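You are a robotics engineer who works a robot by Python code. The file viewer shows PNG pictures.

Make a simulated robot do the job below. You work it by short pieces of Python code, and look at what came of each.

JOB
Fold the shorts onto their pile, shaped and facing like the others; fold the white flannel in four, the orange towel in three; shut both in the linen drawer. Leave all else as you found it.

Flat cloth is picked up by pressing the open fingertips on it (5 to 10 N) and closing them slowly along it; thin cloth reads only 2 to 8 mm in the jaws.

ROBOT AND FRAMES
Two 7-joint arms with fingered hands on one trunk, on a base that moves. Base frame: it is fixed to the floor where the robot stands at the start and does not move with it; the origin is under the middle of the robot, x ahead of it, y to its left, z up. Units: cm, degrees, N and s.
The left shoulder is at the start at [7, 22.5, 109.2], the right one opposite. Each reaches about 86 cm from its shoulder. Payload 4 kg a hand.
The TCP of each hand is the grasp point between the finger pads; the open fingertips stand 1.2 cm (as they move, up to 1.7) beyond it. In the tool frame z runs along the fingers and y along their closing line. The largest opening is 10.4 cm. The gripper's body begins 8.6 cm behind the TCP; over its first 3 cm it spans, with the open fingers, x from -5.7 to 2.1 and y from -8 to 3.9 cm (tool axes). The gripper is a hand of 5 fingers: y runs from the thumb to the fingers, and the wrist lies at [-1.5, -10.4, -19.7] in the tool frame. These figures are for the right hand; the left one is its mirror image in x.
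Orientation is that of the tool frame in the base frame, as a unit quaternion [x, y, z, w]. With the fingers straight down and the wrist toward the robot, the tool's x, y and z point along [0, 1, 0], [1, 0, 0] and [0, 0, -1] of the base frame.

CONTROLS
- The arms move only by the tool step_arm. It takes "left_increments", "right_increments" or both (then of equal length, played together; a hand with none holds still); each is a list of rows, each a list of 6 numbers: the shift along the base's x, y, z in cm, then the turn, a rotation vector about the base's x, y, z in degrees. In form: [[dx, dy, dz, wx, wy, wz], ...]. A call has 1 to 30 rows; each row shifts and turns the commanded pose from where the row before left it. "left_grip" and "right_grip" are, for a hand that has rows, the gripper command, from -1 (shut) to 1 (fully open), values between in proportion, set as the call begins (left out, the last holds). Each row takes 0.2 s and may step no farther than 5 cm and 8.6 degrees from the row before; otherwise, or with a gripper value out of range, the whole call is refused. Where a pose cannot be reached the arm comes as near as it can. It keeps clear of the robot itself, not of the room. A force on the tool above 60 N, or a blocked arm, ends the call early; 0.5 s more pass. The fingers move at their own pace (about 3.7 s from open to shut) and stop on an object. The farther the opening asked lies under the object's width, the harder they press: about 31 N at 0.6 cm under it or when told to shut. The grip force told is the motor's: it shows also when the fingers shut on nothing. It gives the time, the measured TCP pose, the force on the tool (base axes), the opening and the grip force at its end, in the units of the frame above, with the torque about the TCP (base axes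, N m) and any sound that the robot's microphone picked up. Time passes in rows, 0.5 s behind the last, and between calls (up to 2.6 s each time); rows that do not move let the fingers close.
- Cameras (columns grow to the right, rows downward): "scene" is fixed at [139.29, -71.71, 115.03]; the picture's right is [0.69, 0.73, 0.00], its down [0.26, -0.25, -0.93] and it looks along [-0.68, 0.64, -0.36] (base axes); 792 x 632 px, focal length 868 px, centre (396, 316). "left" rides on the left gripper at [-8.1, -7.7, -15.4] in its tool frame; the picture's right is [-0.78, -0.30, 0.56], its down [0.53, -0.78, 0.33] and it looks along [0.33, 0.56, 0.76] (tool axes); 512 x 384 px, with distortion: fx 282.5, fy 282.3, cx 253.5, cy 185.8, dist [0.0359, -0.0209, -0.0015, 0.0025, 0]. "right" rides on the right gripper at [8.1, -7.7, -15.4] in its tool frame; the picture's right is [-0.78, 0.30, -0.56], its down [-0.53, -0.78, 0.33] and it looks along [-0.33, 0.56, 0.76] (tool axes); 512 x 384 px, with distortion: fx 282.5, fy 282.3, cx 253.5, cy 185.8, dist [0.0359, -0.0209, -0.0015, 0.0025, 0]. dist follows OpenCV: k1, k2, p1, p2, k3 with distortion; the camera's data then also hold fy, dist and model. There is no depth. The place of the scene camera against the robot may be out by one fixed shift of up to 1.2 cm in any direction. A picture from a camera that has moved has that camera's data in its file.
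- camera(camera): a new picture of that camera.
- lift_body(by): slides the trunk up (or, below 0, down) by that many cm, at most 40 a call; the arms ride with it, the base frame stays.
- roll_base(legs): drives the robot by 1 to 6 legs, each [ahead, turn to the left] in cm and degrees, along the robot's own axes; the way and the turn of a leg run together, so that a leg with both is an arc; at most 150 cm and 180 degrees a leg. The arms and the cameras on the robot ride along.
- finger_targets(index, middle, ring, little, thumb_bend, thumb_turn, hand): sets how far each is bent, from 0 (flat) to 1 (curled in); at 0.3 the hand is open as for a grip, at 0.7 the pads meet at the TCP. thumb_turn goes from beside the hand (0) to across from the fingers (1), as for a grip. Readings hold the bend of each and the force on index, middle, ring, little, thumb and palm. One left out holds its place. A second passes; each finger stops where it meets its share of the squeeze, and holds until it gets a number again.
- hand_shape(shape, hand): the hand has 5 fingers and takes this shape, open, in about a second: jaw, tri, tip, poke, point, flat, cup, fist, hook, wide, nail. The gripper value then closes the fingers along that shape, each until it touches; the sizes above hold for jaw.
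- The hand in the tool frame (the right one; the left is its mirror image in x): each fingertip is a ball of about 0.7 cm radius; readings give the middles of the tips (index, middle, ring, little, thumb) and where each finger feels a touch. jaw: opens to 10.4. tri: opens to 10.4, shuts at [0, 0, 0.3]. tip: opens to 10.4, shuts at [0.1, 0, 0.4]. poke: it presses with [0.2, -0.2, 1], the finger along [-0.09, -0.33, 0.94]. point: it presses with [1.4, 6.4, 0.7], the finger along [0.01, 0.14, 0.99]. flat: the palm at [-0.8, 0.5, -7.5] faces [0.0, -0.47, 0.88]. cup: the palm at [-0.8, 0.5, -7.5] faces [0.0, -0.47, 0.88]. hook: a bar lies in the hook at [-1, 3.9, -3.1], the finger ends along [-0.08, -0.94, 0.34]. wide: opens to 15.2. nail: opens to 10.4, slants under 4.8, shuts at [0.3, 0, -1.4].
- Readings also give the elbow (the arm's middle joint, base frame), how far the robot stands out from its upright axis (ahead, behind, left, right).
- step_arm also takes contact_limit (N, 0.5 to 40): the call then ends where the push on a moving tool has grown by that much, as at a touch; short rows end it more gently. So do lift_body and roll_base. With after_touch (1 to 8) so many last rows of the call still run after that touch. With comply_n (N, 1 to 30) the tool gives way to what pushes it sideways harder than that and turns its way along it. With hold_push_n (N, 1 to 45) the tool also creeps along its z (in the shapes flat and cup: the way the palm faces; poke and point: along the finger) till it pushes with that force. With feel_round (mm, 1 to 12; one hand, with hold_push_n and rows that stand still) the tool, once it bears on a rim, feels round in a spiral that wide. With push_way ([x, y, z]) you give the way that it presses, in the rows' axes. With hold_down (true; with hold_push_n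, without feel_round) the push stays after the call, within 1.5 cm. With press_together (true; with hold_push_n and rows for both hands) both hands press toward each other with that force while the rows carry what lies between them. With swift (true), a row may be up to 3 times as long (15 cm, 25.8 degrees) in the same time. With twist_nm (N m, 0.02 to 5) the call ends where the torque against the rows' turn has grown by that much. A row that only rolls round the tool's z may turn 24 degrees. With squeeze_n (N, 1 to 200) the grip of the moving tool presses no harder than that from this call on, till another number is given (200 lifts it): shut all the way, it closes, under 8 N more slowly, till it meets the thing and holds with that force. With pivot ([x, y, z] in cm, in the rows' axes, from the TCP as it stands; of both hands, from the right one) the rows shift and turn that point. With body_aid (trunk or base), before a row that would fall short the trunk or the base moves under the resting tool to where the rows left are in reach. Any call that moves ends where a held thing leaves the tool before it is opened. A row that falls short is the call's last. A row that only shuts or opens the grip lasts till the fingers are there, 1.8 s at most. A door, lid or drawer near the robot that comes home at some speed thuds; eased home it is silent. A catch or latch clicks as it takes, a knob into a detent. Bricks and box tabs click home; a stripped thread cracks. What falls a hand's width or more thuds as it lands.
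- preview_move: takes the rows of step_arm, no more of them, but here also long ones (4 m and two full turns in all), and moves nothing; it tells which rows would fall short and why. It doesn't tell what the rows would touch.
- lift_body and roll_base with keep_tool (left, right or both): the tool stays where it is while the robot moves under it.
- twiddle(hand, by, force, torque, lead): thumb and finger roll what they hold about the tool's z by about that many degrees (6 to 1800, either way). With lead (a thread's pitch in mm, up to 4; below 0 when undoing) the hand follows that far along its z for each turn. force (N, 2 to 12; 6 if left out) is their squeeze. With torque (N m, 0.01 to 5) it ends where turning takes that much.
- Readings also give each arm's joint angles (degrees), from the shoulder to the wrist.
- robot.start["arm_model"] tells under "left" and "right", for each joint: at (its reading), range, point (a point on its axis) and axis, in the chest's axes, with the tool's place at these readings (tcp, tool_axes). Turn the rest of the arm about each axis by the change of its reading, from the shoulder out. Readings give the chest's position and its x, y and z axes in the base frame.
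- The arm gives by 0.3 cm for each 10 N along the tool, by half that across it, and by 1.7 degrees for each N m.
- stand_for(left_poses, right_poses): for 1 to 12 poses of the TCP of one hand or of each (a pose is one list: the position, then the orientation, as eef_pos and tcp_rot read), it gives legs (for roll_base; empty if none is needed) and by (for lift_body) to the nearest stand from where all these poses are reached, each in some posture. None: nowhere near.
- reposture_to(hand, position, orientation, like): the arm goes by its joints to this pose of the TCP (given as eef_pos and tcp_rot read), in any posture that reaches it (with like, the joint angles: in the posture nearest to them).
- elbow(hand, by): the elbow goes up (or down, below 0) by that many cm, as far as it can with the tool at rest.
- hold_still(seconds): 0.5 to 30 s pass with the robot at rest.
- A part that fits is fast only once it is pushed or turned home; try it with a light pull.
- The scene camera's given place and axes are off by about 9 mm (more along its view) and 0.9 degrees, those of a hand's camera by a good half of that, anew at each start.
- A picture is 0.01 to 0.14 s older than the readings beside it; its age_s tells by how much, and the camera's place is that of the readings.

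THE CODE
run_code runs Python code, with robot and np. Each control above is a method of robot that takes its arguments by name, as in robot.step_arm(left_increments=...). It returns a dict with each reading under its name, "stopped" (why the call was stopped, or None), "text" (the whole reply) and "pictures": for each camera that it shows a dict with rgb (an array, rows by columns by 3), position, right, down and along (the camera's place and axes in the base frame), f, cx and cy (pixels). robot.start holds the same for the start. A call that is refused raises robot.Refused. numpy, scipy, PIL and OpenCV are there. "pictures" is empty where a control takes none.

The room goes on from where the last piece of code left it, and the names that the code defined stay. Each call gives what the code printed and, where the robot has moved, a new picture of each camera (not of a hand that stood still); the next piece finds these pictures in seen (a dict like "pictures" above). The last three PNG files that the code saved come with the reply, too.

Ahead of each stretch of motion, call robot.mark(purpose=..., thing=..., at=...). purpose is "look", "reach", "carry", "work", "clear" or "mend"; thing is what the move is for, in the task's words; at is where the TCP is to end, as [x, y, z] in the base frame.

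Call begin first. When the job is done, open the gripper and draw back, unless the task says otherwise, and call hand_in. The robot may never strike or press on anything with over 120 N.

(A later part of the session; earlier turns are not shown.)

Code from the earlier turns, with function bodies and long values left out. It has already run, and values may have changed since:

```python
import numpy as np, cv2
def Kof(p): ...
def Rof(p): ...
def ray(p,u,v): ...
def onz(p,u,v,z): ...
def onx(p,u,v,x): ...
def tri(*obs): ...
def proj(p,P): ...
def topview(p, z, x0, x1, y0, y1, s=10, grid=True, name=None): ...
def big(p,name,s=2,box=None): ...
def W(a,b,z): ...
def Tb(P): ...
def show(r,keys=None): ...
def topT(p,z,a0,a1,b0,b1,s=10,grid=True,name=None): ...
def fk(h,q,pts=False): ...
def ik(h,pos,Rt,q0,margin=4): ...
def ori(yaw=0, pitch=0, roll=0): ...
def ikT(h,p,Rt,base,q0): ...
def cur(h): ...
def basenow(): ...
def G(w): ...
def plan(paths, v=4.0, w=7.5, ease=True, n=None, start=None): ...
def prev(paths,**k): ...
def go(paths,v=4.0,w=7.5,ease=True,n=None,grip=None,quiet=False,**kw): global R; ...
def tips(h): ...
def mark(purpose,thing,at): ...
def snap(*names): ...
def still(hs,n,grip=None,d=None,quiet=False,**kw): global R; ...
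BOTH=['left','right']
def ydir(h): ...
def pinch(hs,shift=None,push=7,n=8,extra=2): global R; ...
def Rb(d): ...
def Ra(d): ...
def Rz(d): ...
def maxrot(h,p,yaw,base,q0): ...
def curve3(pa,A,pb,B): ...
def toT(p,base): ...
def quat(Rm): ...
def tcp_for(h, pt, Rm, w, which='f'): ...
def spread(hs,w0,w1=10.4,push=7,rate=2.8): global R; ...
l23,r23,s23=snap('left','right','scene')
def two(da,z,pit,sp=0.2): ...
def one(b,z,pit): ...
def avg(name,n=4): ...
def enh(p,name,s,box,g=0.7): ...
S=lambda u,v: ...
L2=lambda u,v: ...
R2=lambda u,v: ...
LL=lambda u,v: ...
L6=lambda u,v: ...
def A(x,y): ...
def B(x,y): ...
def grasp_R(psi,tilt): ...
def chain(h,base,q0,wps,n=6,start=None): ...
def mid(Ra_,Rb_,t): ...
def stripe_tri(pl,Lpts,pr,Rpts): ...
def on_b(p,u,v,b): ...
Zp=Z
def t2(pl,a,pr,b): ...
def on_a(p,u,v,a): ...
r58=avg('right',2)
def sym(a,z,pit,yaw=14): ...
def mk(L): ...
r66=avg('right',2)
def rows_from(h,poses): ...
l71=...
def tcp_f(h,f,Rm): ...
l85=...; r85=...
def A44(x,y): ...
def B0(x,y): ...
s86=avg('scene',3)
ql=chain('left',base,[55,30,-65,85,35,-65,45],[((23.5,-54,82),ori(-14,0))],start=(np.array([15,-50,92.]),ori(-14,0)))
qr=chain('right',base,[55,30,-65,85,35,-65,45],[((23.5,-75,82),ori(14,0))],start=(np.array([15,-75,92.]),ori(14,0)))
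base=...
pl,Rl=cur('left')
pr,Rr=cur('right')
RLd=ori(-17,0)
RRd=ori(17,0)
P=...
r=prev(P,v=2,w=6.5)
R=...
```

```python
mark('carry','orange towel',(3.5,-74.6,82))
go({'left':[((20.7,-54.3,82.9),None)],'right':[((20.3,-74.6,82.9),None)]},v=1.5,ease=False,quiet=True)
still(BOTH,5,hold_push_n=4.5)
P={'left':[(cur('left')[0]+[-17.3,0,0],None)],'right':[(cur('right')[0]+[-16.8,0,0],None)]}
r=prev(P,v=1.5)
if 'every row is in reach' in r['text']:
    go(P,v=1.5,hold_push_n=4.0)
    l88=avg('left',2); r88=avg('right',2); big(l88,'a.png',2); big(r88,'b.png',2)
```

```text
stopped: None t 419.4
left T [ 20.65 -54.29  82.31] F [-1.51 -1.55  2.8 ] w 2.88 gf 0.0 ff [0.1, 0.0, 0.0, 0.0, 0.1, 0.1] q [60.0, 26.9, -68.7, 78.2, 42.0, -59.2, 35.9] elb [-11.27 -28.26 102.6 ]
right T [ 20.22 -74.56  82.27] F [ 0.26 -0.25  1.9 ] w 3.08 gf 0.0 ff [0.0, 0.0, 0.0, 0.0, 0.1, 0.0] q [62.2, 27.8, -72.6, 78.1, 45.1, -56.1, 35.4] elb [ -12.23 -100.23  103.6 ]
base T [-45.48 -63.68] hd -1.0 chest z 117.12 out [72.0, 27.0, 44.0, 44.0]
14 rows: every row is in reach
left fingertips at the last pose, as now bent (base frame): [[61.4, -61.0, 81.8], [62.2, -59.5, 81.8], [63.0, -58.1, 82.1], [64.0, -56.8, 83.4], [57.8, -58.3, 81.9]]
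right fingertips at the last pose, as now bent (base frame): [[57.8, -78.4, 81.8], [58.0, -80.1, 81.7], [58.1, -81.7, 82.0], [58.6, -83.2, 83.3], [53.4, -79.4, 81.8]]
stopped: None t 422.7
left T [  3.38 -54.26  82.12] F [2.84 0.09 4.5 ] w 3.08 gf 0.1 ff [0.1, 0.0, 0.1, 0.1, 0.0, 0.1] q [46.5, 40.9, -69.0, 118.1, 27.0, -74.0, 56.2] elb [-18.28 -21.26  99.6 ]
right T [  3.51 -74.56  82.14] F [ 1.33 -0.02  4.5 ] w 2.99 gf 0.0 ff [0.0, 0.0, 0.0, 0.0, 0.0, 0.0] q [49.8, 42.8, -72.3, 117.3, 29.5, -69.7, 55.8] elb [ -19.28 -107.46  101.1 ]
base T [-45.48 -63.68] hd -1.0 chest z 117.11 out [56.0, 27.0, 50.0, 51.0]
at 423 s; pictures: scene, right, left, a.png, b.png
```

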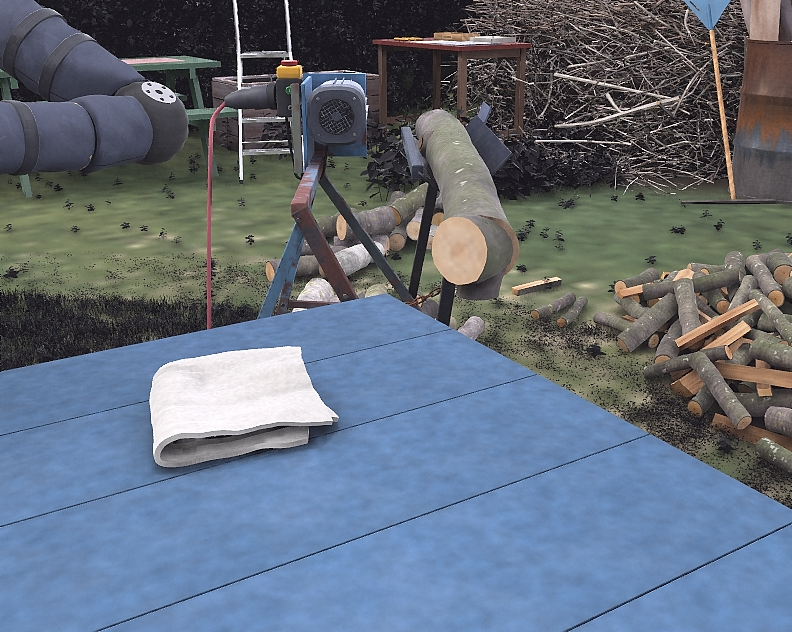

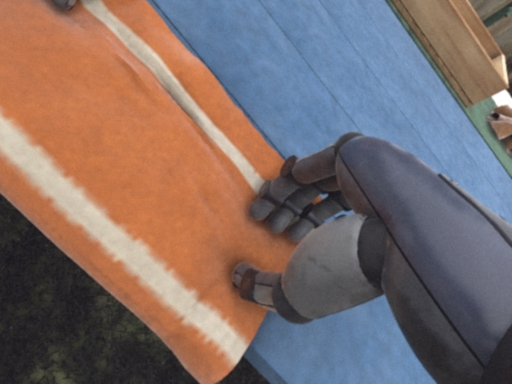

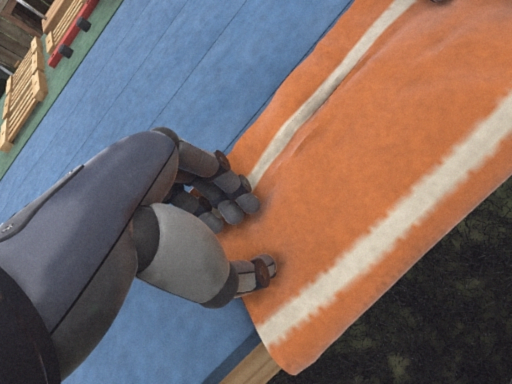

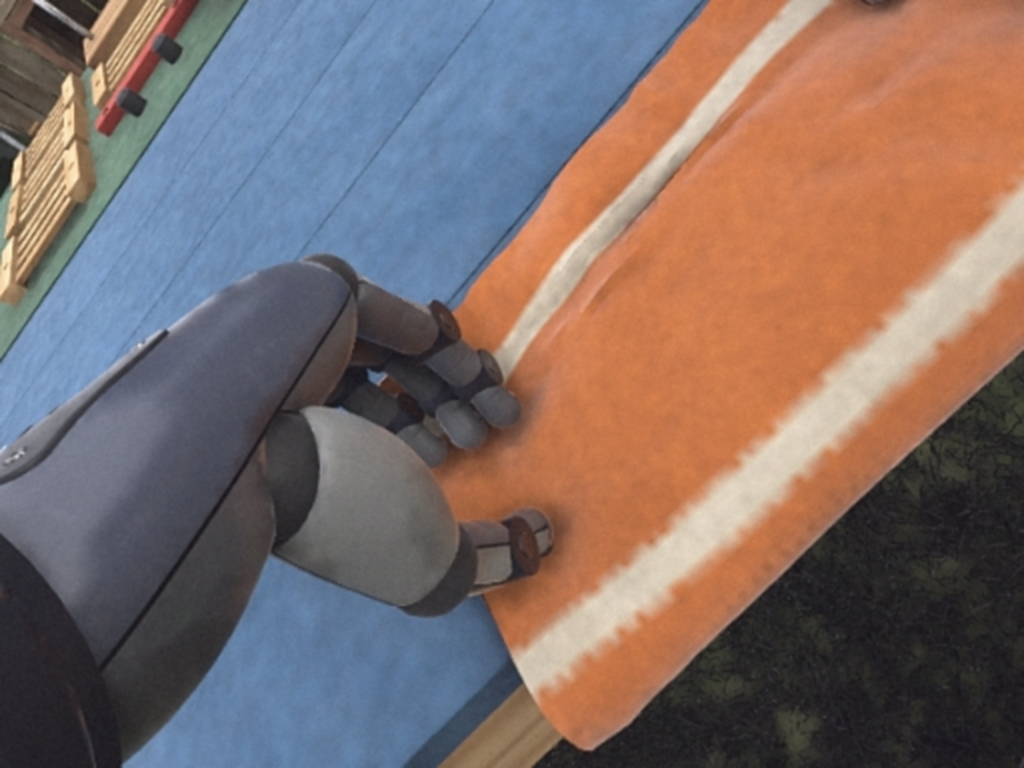

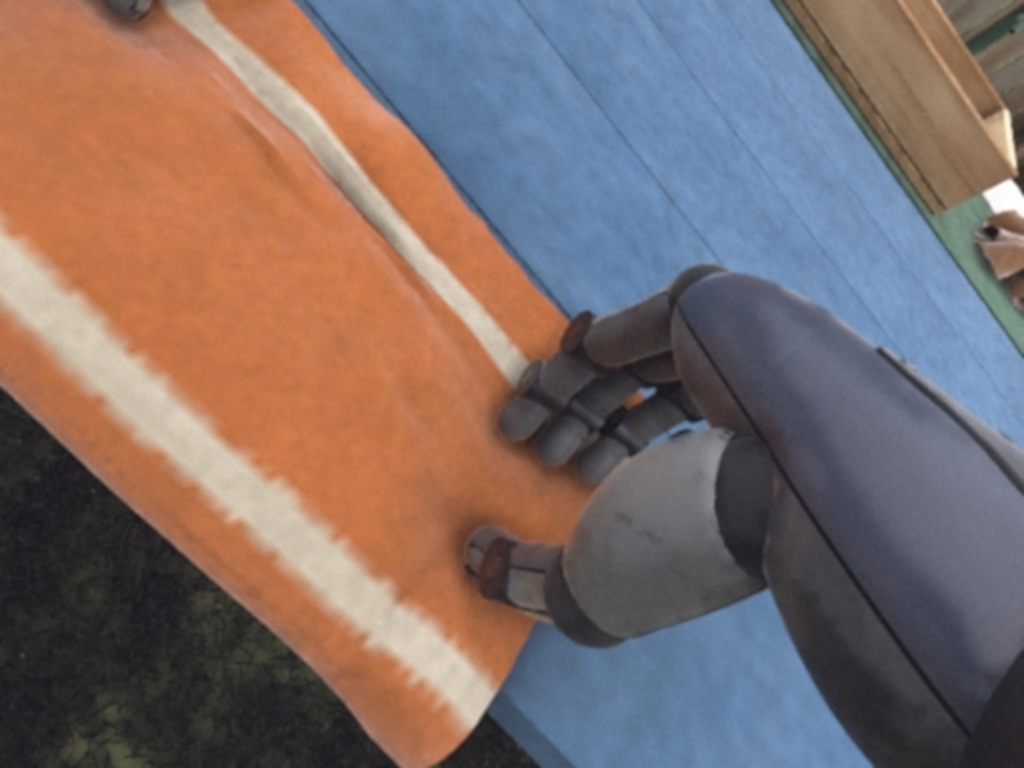

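```python
pl,Rl=cur('left'); pr,Rr=cur('right')
RH=ori(0,36); RRs=ori(14,42)
P={'left':[((3,-53.5,86),mid(Rl,RH,.1)),((-5,-40,86),mid(Rl,RH,.65)),((-8,-30.5,80),RH),((-6.6,-29.2,74.7),RH)],
   'right':[((3,-74.6,86),mid(Rr,RRs,.1)),((-4,-75,87.5),mid(Rr,RRs,.6)),((-7.5,-75,85),RRs),((-7.5,-75,82),RRs)]}
r=prev(P,v=3.2,w=6.5)
base=basenow(); ql=chain('left',base,R['left_joint angles'],P['left']+[((-3.3,-29.2,70.4),RH),((-18,-29.2,70.4),RH),((-35,-29.2,70.4),RH)])
if 'every row is in reach' in r['text']:
    mark('reach','linen drawer',(-3.3,-29.2,70.4)); go(P,v=3.2,w=6.5,grip={'left':4.0,'right':6.5})
    l89=avg('left',2); r89=avg('right',2); big(l89,'a.png',2); big(r89,'b.png',2)
```

```text
14 rows: every row is in reach
left fingertips at the last pose, as now bent (base frame): [[57.1, -33.8, 75.4], [57.4, -32.2, 75.5], [57.6, -30.5, 75.6], [57.4, -28.9, 76.9], [53.6, -32.4, 72.8]]
right fingertips at the last pose, as now bent (base frame): [[46.7, -76.7, 82.9], [46.8, -78.4, 82.9], [46.6, -80.0, 83.2], [46.0, -81.5, 84.3], [43.3, -77.4, 80.0]]
left [  3.  -53.5  86. ] [ 48.  43. -67. 124.  26. -78.  59.] err 0.0 jump 1 elb [-18. -20. 101.]
left [ -5. -40.  86.] [-16.  63. -24. 140. -13. -53.  69.] err 1.9 jump 25 elb [-40. -12. 101.]
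left [ -8.  -30.5  80. ] [-50.  35.   9. 128. -43. -17.  77.] err 1.1 jump 13 elb [-57. -21.  98.]
left [ -6.6 -29.2  74.7] [-42.  28.   8. 117. -48.  -7.  77.] err 0.0 jump 2 elb [-56. -25.  94.]
left [ -3.3 -29.2  70.4] [-33.  24.   6. 105. -51.  -2.  75.] err 0.0 jump 2 elb [-53. -27.  91.]
left [-18.  -29.2  70.4] [-52.   2.  23. 112. -50.  22.  63.] err 0.0 jump 4 elb [-63. -39.  95.]
left [-35.  -29.2  70.4] [-62. -16.  41. 104. -47.  56.  55.] err 0.0 jump 7 elb [-66. -48. 101.]
stopped: None t 426.0
left T [ -6.6  -29.19  74.4 ] F [-1.15  1.08 -0.1 ] w 4.09 gf 0.1 ff [0.1, 0.0, 0.0, 0.1, 0.0, 0.0] q [4.7, 76.5, -73.8, 116.2, -65.7, -60.0, 132.8] elb [-36.22  -9.44 107.6 ]
right T [ -7.59 -74.98  81.78] F [ 1.52 -0.9   0.8 ] w 6.71 gf 0.0 ff [0.1, 0.0, 0.0, 0.1, 0.0, 0.0] q [15.8, 52.7, -82.8, 131.2, -60.0, -65.6, 95.2] elb [ -33.2  -111.23   96.4 ]
base T [-45.48 -63.68] hd -1.0 chest z 117.11 out [43.0, 27.0, 61.0, 54.0]
at 426 s; pictures: scene, right, left, a.png, b.png
```

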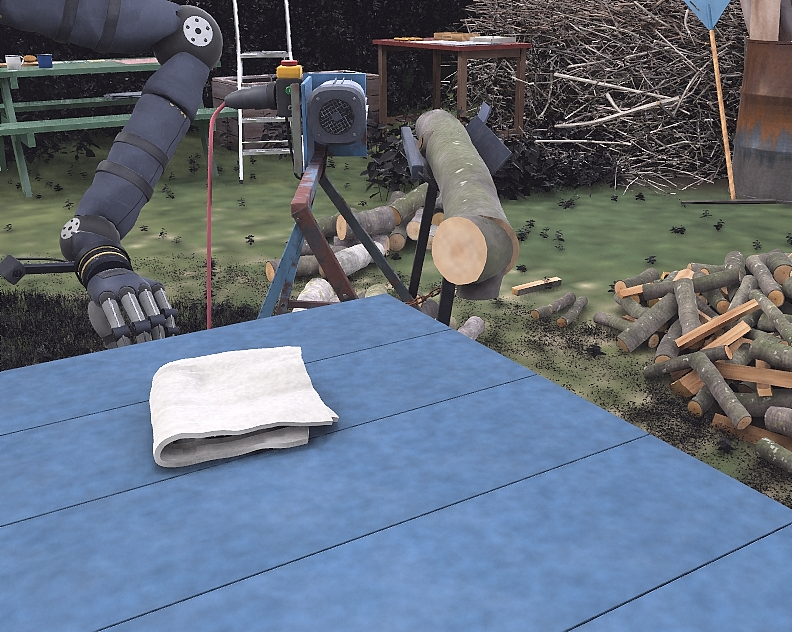

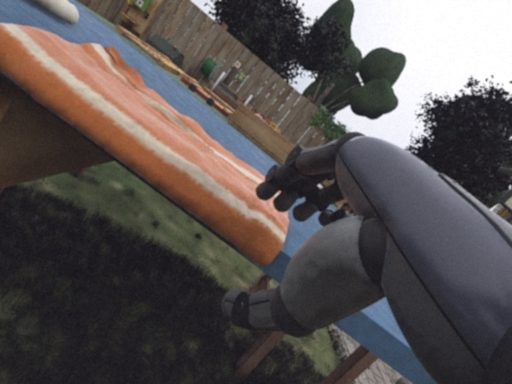

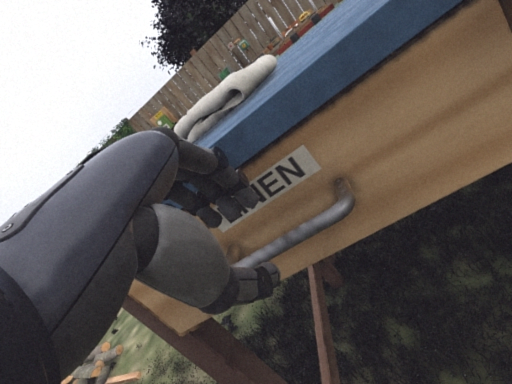

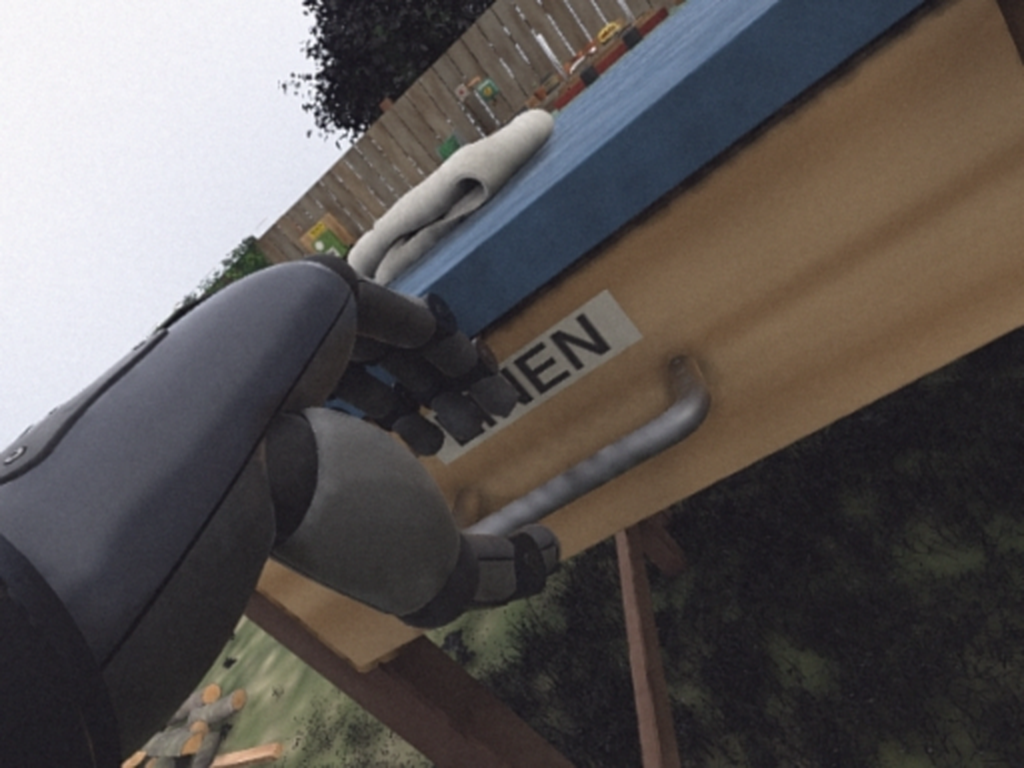

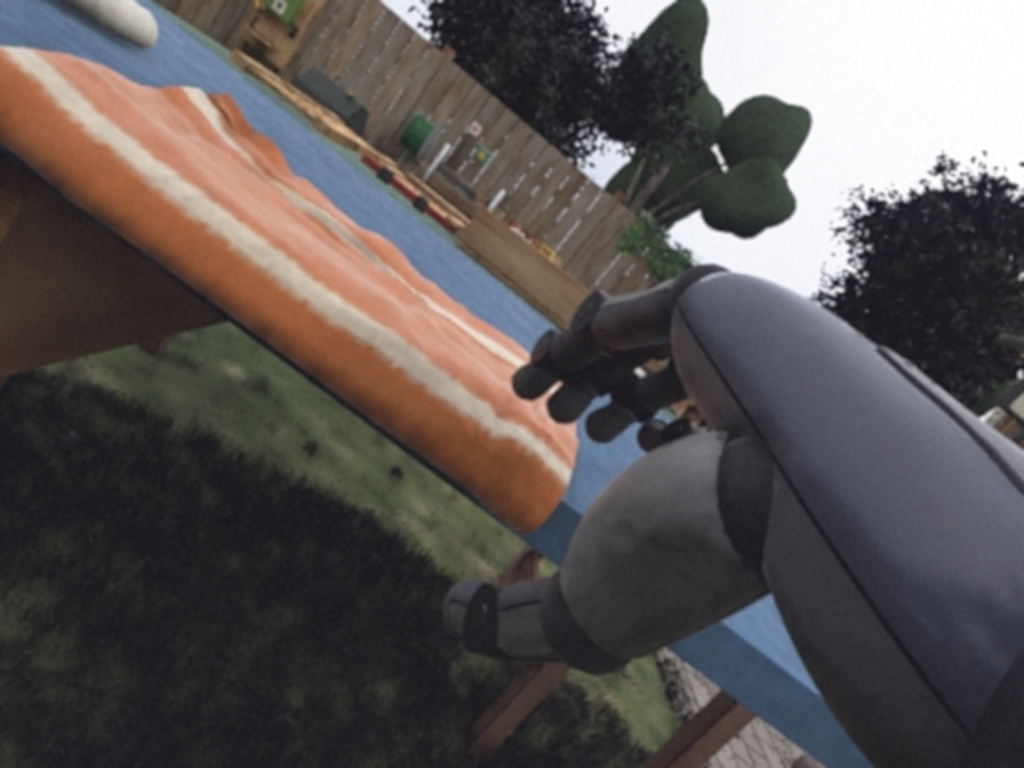

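```python
x,e=tri((l89,698/2,410/2),(r23,104/2-.25,420/2-.25),A44(172,448)); print(Tb(x),e)
for a_ in (-3.3,-3.6): print([on_a(l89,u/2,v/2,a_).round(2) for u,v in [(660,436),(600,468),(500,522)]])
print('post',on_a(l89,680/2,368/2,0.3).round(1), 'r23 bar',[Zp(r23,*q,70.6) for q in [(140,300),(125,350),(110,395)]])
tg=np.array([-3.25,-29.9,70.45])
prev({'left':[(tg,RH)]},v=1.5); prev({'left':[(tg,RH),(tg+[-32,0,0],RH)]},v=2.5);
```

```text
[ -3.26 -34.95  71.05] [0.04, 0.06, 0.09]
[array([ -3.3 , -33.28,  70.88]), array([ -3.3 , -30.65,  70.98]), array([ -3.3 , -25.71,  71.14])]
[array([ -3.6 , -33.35,  71.07]), array([ -3.6 , -30.75,  71.16]), array([ -3.6 , -25.9 ,  71.33])]
post [  0.3 -35.   71. ] r23 bar [array([ -3.6, -25.5,  70.6]), array([ -3.4, -29.6,  70.6]), array([ -3.4, -33.1,  70.6])]
5 rows: every row is in reach
left fingertips at the last pose, as now bent (base frame): [[60.6, -35.3, 71.7], [60.9, -33.6, 71.7], [61.2, -32.0, 72.0], [60.9, -30.3, 73.2], [56.2, -33.8, 68.5]]
17 rows: every row is in reach
left fingertips at the last pose, as now bent (base frame): [[29.3, -28.6, 71.7], [29.6, -26.9, 71.7], [29.9, -25.4, 72.0], [29.6, -23.7, 73.2], [24.9, -27.2, 68.5]]
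at 426 s; pictures: scene
```

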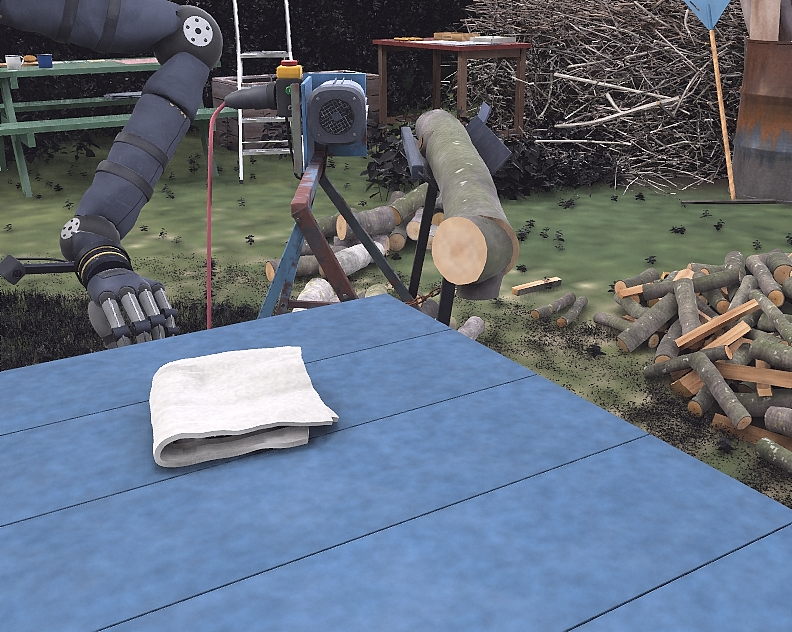

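```python
tg=np.array([-3.2,-30.0,70.65])
go({'left':[(tg,RH)]},v=1.3,grip={'left':3.0},quiet=True)
still(['left'],6,grip={'left':0}); print(R['left_fingertips'])
mark('work','linen drawer',tg+[-28,0,0])
go({'left':[(cur('left')[0]+[-4,0,0],None)]},v=0.9)
l90=snap('left')[0]; big(l90,'a.png',1.5)
```

```text
stopped: None t 430.2
left T [ -3.17 -30.    70.45] F [-0.85 -1.3  -1.5 ] w 0.33 gf 30.6 ff [12.1, 5.5, 4.3, 5.4, 28.1, 0.0] q [9.6, 68.3, -75.1, 106.3, -65.4, -56.7, 132.8] elb [-34.74 -11.17 103.4 ]
right T [ -7.52 -74.96  81.8 ] F [ 1.52 -0.9   0.7 ] w 6.71 gf 0.1 ff [0.0, 0.1, 0.1, 0.0, 0.0, 0.1] q [15.8, 52.7, -82.8, 131.3, -59.9, -65.6, 95.1] elb [ -33.2  -111.23   96.4 ]
base T [-45.48 -63.68] hd -1.0 chest z 117.1 out [44.0, 27.0, 60.0, 54.0]
[[-0.47, 0.34, 0.2], [0.97, 0.45, 0.28], [2.82, 0.57, 0.0], [4.25, 0.52, -1.24], [0.04, -1.1, 0.21]]
stopped: None t 431.7
left T [ -6.79 -29.99  70.47] F [ 6.97 -2.   -4.9 ] w 0.29 gf 31.2 ff [13.0, 6.0, 6.0, 6.8, 28.2, 0.0] q [5.2, 70.1, -76.4, 108.9, -69.1, -61.5, 134.4] elb [-35.94 -10.81 104.1 ]
right T [ -7.46 -74.97  81.76] F [ 1.07 -0.69  0.4 ] w 6.71 gf 0.1 ff [0.1, 0.0, 0.0, 0.0, 0.0, 0.0] q [15.8, 52.7, -82.8, 131.3, -59.9, -65.6, 95.1] elb [ -33.2  -111.23   96.4 ]
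base T [-45.48 -63.68] hd -1.0 chest z 117.1 out [43.0, 27.0, 60.0, 54.0]
at 432 s; pictures: scene, left, a.png
```

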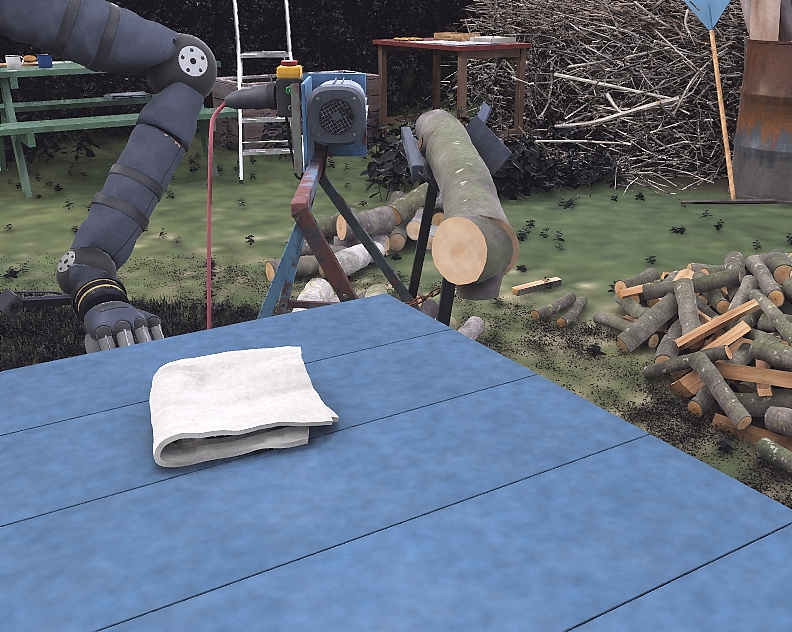

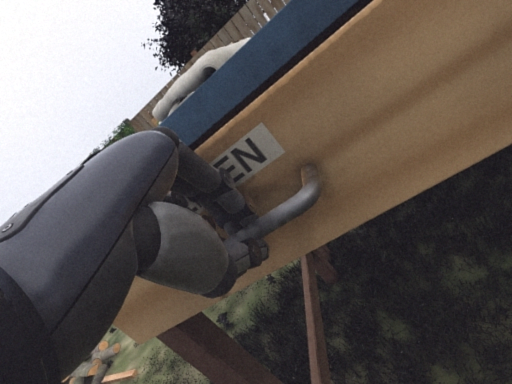

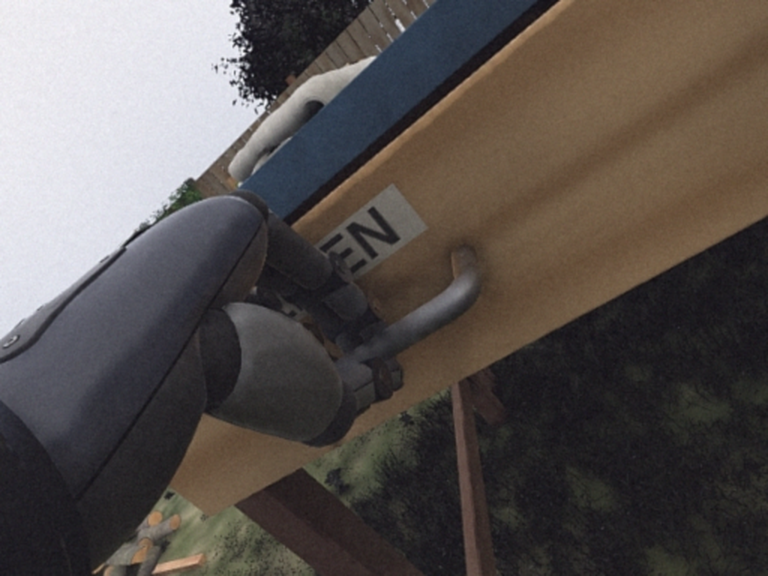

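```python
go({'left':[((-23,-30.0,70.4),None)]},v=2.0)
if not R['stopped']:
    go({'left':[((-37,-30.0,70.35),None)]},v=0.6,ease=False,contact_limit=14)
l91=avg('left',2); r91=avg('right',2); big(l91,'a.png',2); big(r91,'b.png',2)
```

```text
stopped: None t 434.2
left T [-22.92 -29.84  70.44] F [ 8.06  2.94 -1.8 ] w 0.13 gf 30.3 ff [13.0, 4.4, 6.2, 6.6, 27.2, 0.0] q [-10.5, 71.9, -87.1, 111.4, -84.4, -83.4, 139.9] elb [-39.73 -10.29 105.1 ]
right T [ -7.49 -74.92  81.78] F [ 1.36 -0.63  0.5 ] w 6.71 gf 0.0 ff [0.1, 0.0, 0.2, 0.1, 0.0, 0.0] q [15.8, 52.7, -82.8, 131.2, -59.9, -65.6, 95.1] elb [ -33.2  -111.23   96.4 ]
base T [-45.48 -63.68] hd -1.0 chest z 117.11 out [43.0, 27.0, 60.0, 54.0]
stopped: None t 440.3
left T [-37.12 -29.85  70.32] F [ 7.61  3.15 -5.1 ] w 0.15 gf 31.0 ff [12.8, 4.7, 6.6, 4.8, 24.9, 0.0] q [-25.1, 65.1, -93.2, 101.5, -95.1, -100.6, 143.0] elb [-44.4  -11.89 102.9 ]
right T [ -7.5  -74.9   81.79] F [ 1.24 -0.55  0.5 ] w 6.71 gf 0.1 ff [0.0, 0.1, 0.0, 0.0, 0.0, 0.1] q [15.8, 52.7, -82.8, 131.3, -59.9, -65.6, 95.1] elb [ -33.2  -111.23   96.4 ]
base T [-45.48 -63.68] hd -1.0 chest z 117.1 out [43.0, 27.0, 58.0, 54.0]
at 440 s; pictures: scene, left, a.png, b.png
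```

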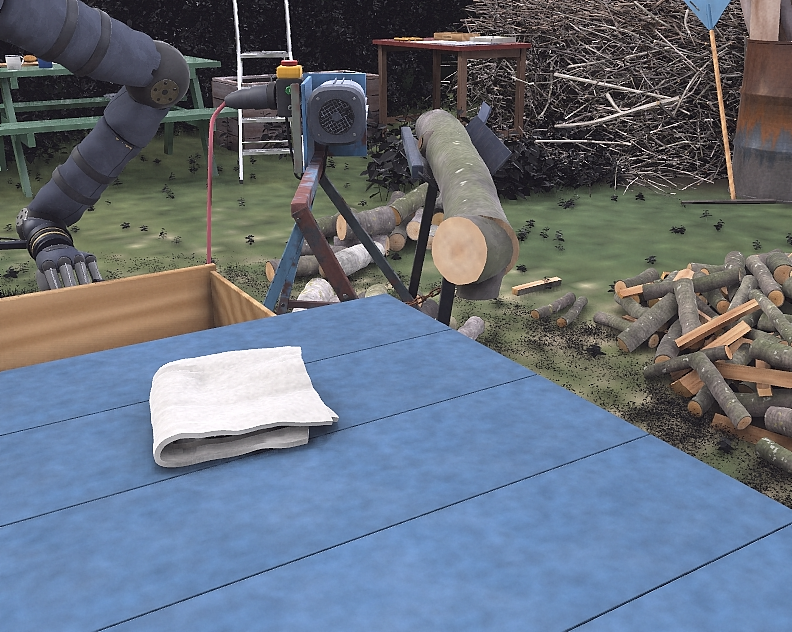

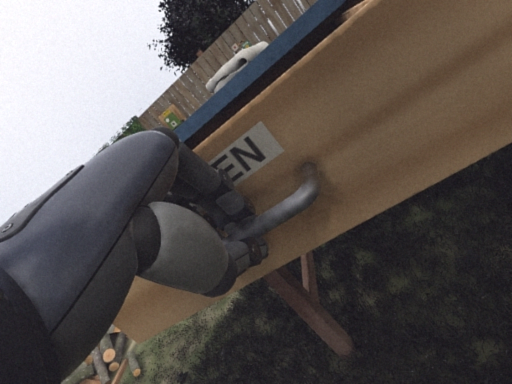

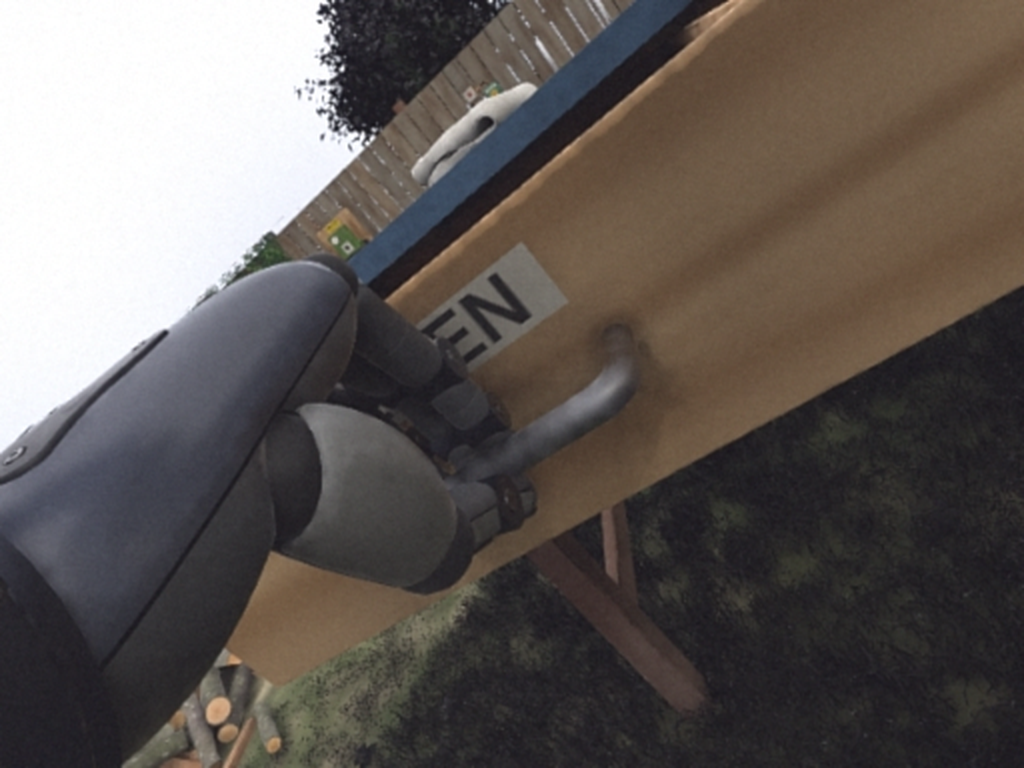

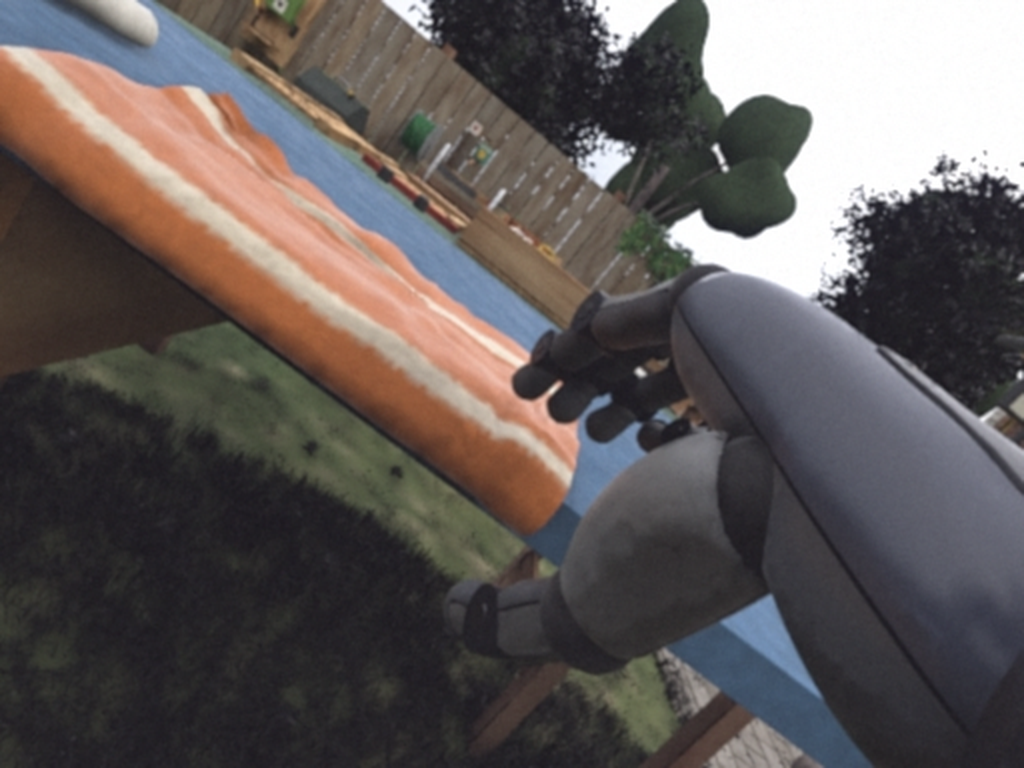

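```python
pl,Rl=cur('left')
RM=ori(-5,30); RLs=ori(-14,42)
P={'left':[(pl-3.8*Rl[:,2],None),((-40.5,-29,78),None),((-38,-28,82.5),RM),((-26,-29,83),RM)]}
r=prev(P,v=2.5)
P2={'left':P['left']+[((-13,-38,83.5),ori(-10,34)),((-8,-50,84),RLs),((-7.5,-54.2,82.3),RLs)]}
r2=prev(P2,v=2.8)
if 'every row is in reach' in r['text']:
    mark('clear','linen drawer',(-40.5,-29,78))
    still(['left'],5,grip={'left':3.2},quiet=True)
    mark('reach','orange towel',(-1.5,-54.2,81))
    go(P,v=2.5)
    l92=avg('left',3); big(l92,'a.png',2); s92=avg('scene',2); enh(s92,'b.png',3,(0,230,330,400))
```

```text
12 rows: every row is in reach
left fingertips at the last pose, as now bent (base frame): [[36.1, -29.2, 83.2], [36.4, -27.8, 83.1], [37.0, -26.2, 83.5], [36.8, -24.6, 84.7], [35.0, -28.4, 82.6]]
23 rows: every row is in reach
left fingertips at the last pose, as now bent (base frame): [[48.8, -57.7, 82.6], [49.4, -56.4, 82.5], [50.1, -54.9, 83.0], [50.0, -53.2, 84.0], [48.0, -56.9, 81.8]]
stopped: None t 446.6
left T [-26.28 -29.29  83.44] F [-1.13  0.99 -0.8 ] w 3.34 gf 0.0 ff [0.0, 0.0, 0.0, 0.0, 0.1, 0.1] q [-22.5, 97.5, -85.9, 137.3, -88.7, -84.4, 139.6] elb [-36.5   -8.17 119.2 ]
right T [ -7.58 -75.    81.8 ] F [1.61 0.14 0.2 ] w 6.71 gf 0.1 ff [0.0, 0.0, 0.0, 0.0, 0.0, 0.1] q [15.8, 52.7, -82.8, 131.2, -60.0, -65.6, 95.1] elb [ -33.2  -111.23   96.4 ]
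base T [-45.48 -63.68] hd -1.0 chest z 117.11 out [43.0, 27.0, 62.0, 54.0]
at 447 s; pictures: scene, left, a.png, b.png
```

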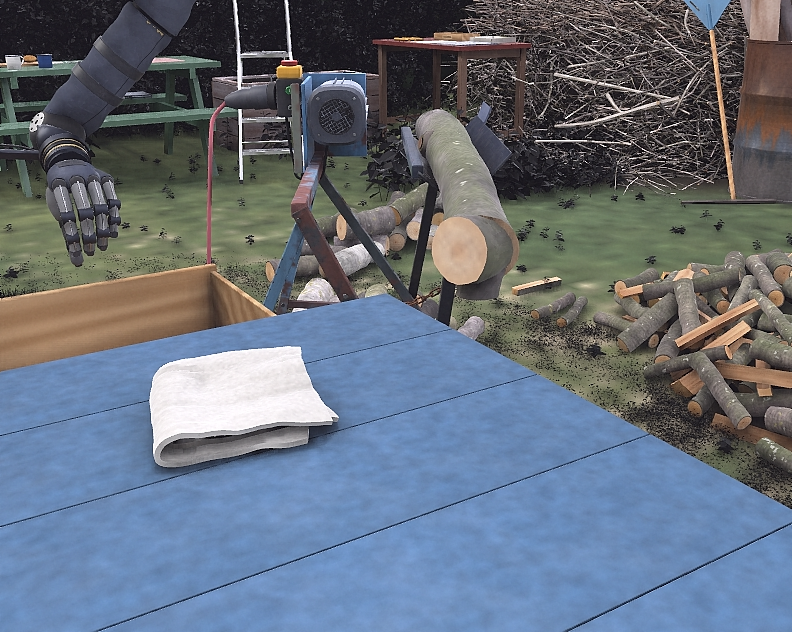

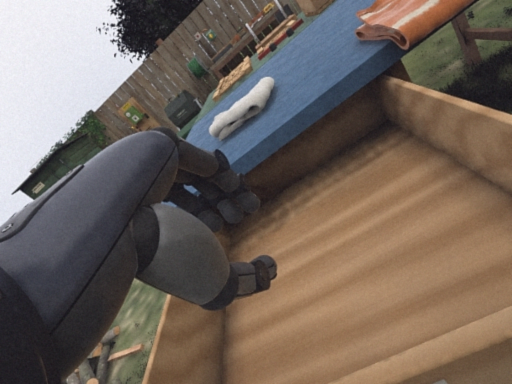

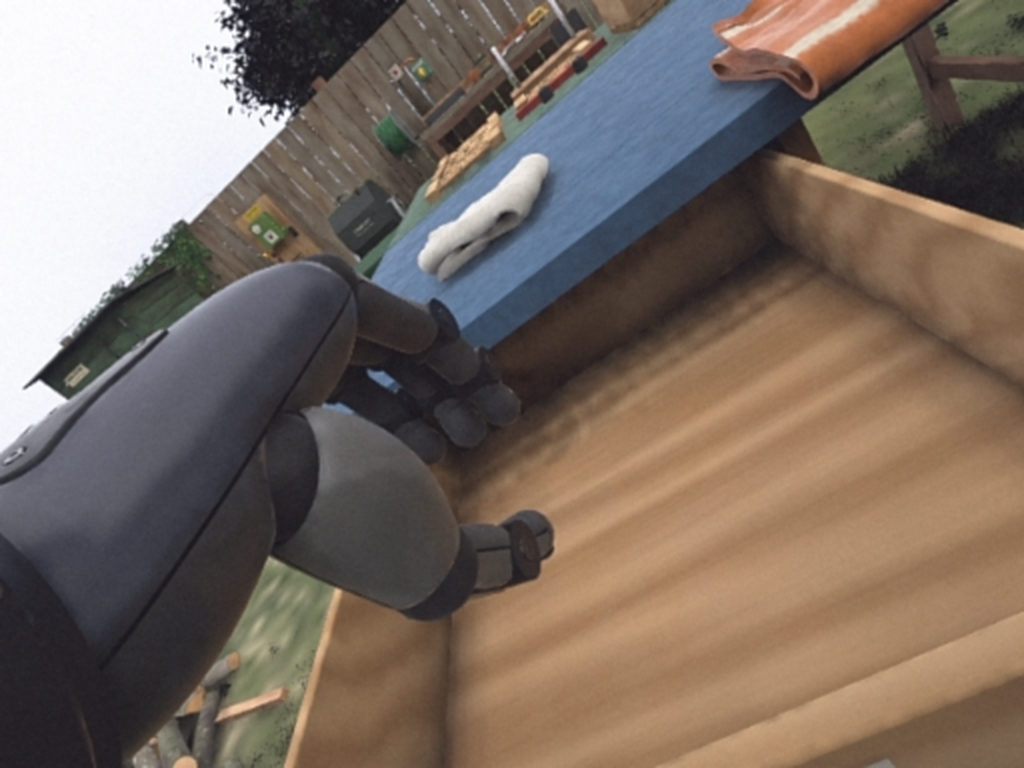

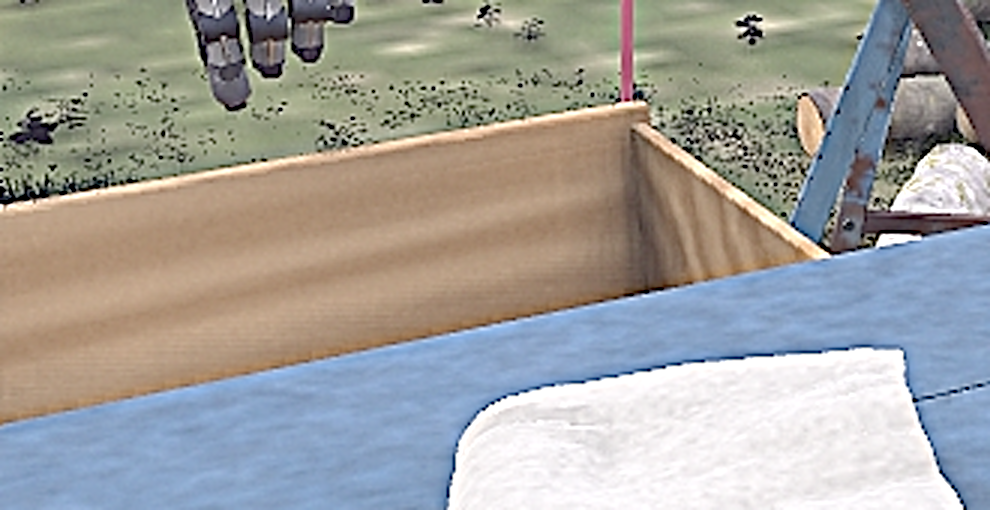

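```python
for z in (75,76): print(z,'top R inner',[Zp(l92,*q,z) for q in [(770,160),(1020,245)]],'top L inner',[Zp(l92,*q,z) for q in [(340,595),(298,760)]],'front inner top',[Zp(l92,*q,z+1) for q in [(660,765),(1020,612)]])
for z in (65,66,67): print(z,'floor R',[Zp(l92,*q,z) for q in [(785,243),(900,312),(1020,385)]],'L',[Zp(l92,*q,z) for q in [(452,625),(445,760)]],'back',[Zp(l92,*q,z) for q in [(600,355)]])
enh(l92,'a.png',8,(340,0,470,70))
P={'left':[((-13,-38,83.5),ori(-10,34)),((-8,-50,84.3),RLs),((-7.5,-54.2,82.3),RLs)]}
r=prev(P,v=2.8)
if 'every row is in reach' in r['text']:
    go(P,v=2.8,grip={'left':6.5})
    l93=avg('left',3); r93=avg('right',3); big(l93,'b.png',2); big(r93,'c.png',2)
```

```text
75 top R inner [array([  3.2, -48.9,  75. ]), array([-19.4, -48.7,  75. ])] top L inner [array([-14. ,  -8.6,  75. ]), array([-24.3,  -8.8,  75. ])] front inner top [array([-31.9, -28.7,  76. ]), array([-32. , -38.9,  76. ])]
76 top R inner [array([  0.7, -48.2,  76. ]), array([-20.6, -48. ,  76. ])] top L inner [array([-15.5, -10.1,  76. ]), array([-25.3, -10.3,  76. ])] front inner top [array([-32.4, -29.1,  77. ]), array([-32.5, -38.7,  77. ])]
65 floor R [array([  9.3, -48.6,  65. ]), array([ -7. , -48.4,  65. ]), array([-16.6, -48.3,  65. ])] L [array([-11.1,  -9.7,  65. ]), array([-20.8,  -9.7,  65. ])] back [array([ 11.8, -28.9,  65. ])]
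66 floor R [array([  7.5, -48.2,  66. ]), array([ -8.2, -48. ,  66. ]), array([-17.4, -47.9,  66. ])] L [array([-12.1, -10.6,  66. ]), array([-21.5, -10.6,  66. ])] back [array([  9.9, -29.1,  66. ])]
67 floor R [array([  5.8, -47.7,  67. ]), array([ -9.4, -47.6,  67. ]), array([-18.3, -47.4,  67. ])] L [array([-13.2, -11.6,  67. ]), array([-22.3, -11.6,  67. ])] back [array([  8.1, -29.4,  67. ])]
14 rows: every row is in reach
left fingertips at the last pose, as now bent (base frame): [[50.7, -58.4, 83.5], [51.5, -56.9, 83.6], [51.9, -55.3, 83.8], [52.0, -53.7, 85.0], [47.7, -56.3, 80.5]]
stopped: None t 450.0
left T [ -7.48 -54.2   82.31] F [-0.96  0.2   0.3 ] w 6.38 gf 0.0 ff [0.1, 0.1, 0.0, 0.0, 0.0, 0.0] q [4.0, 48.2, -70.3, 131.9, -60.6, -61.7, 87.7] elb [-35.38 -17.74  93.8 ]
right T [ -7.57 -74.99  81.81] F [1.53 0.02 0.6 ] w 6.71 gf 0.0 ff [0.0, 0.0, 0.0, 0.0, 0.0, 0.0] q [15.8, 52.7, -82.8, 131.3, -59.9, -65.6, 95.0] elb [ -33.2  -111.23   96.4 ]
base T [-45.48 -63.68] hd -1.0 chest z 117.07 out [43.0, 27.0, 53.0, 54.0]
at 450 s; pictures: scene, left, a.png, b.png, c.png
```

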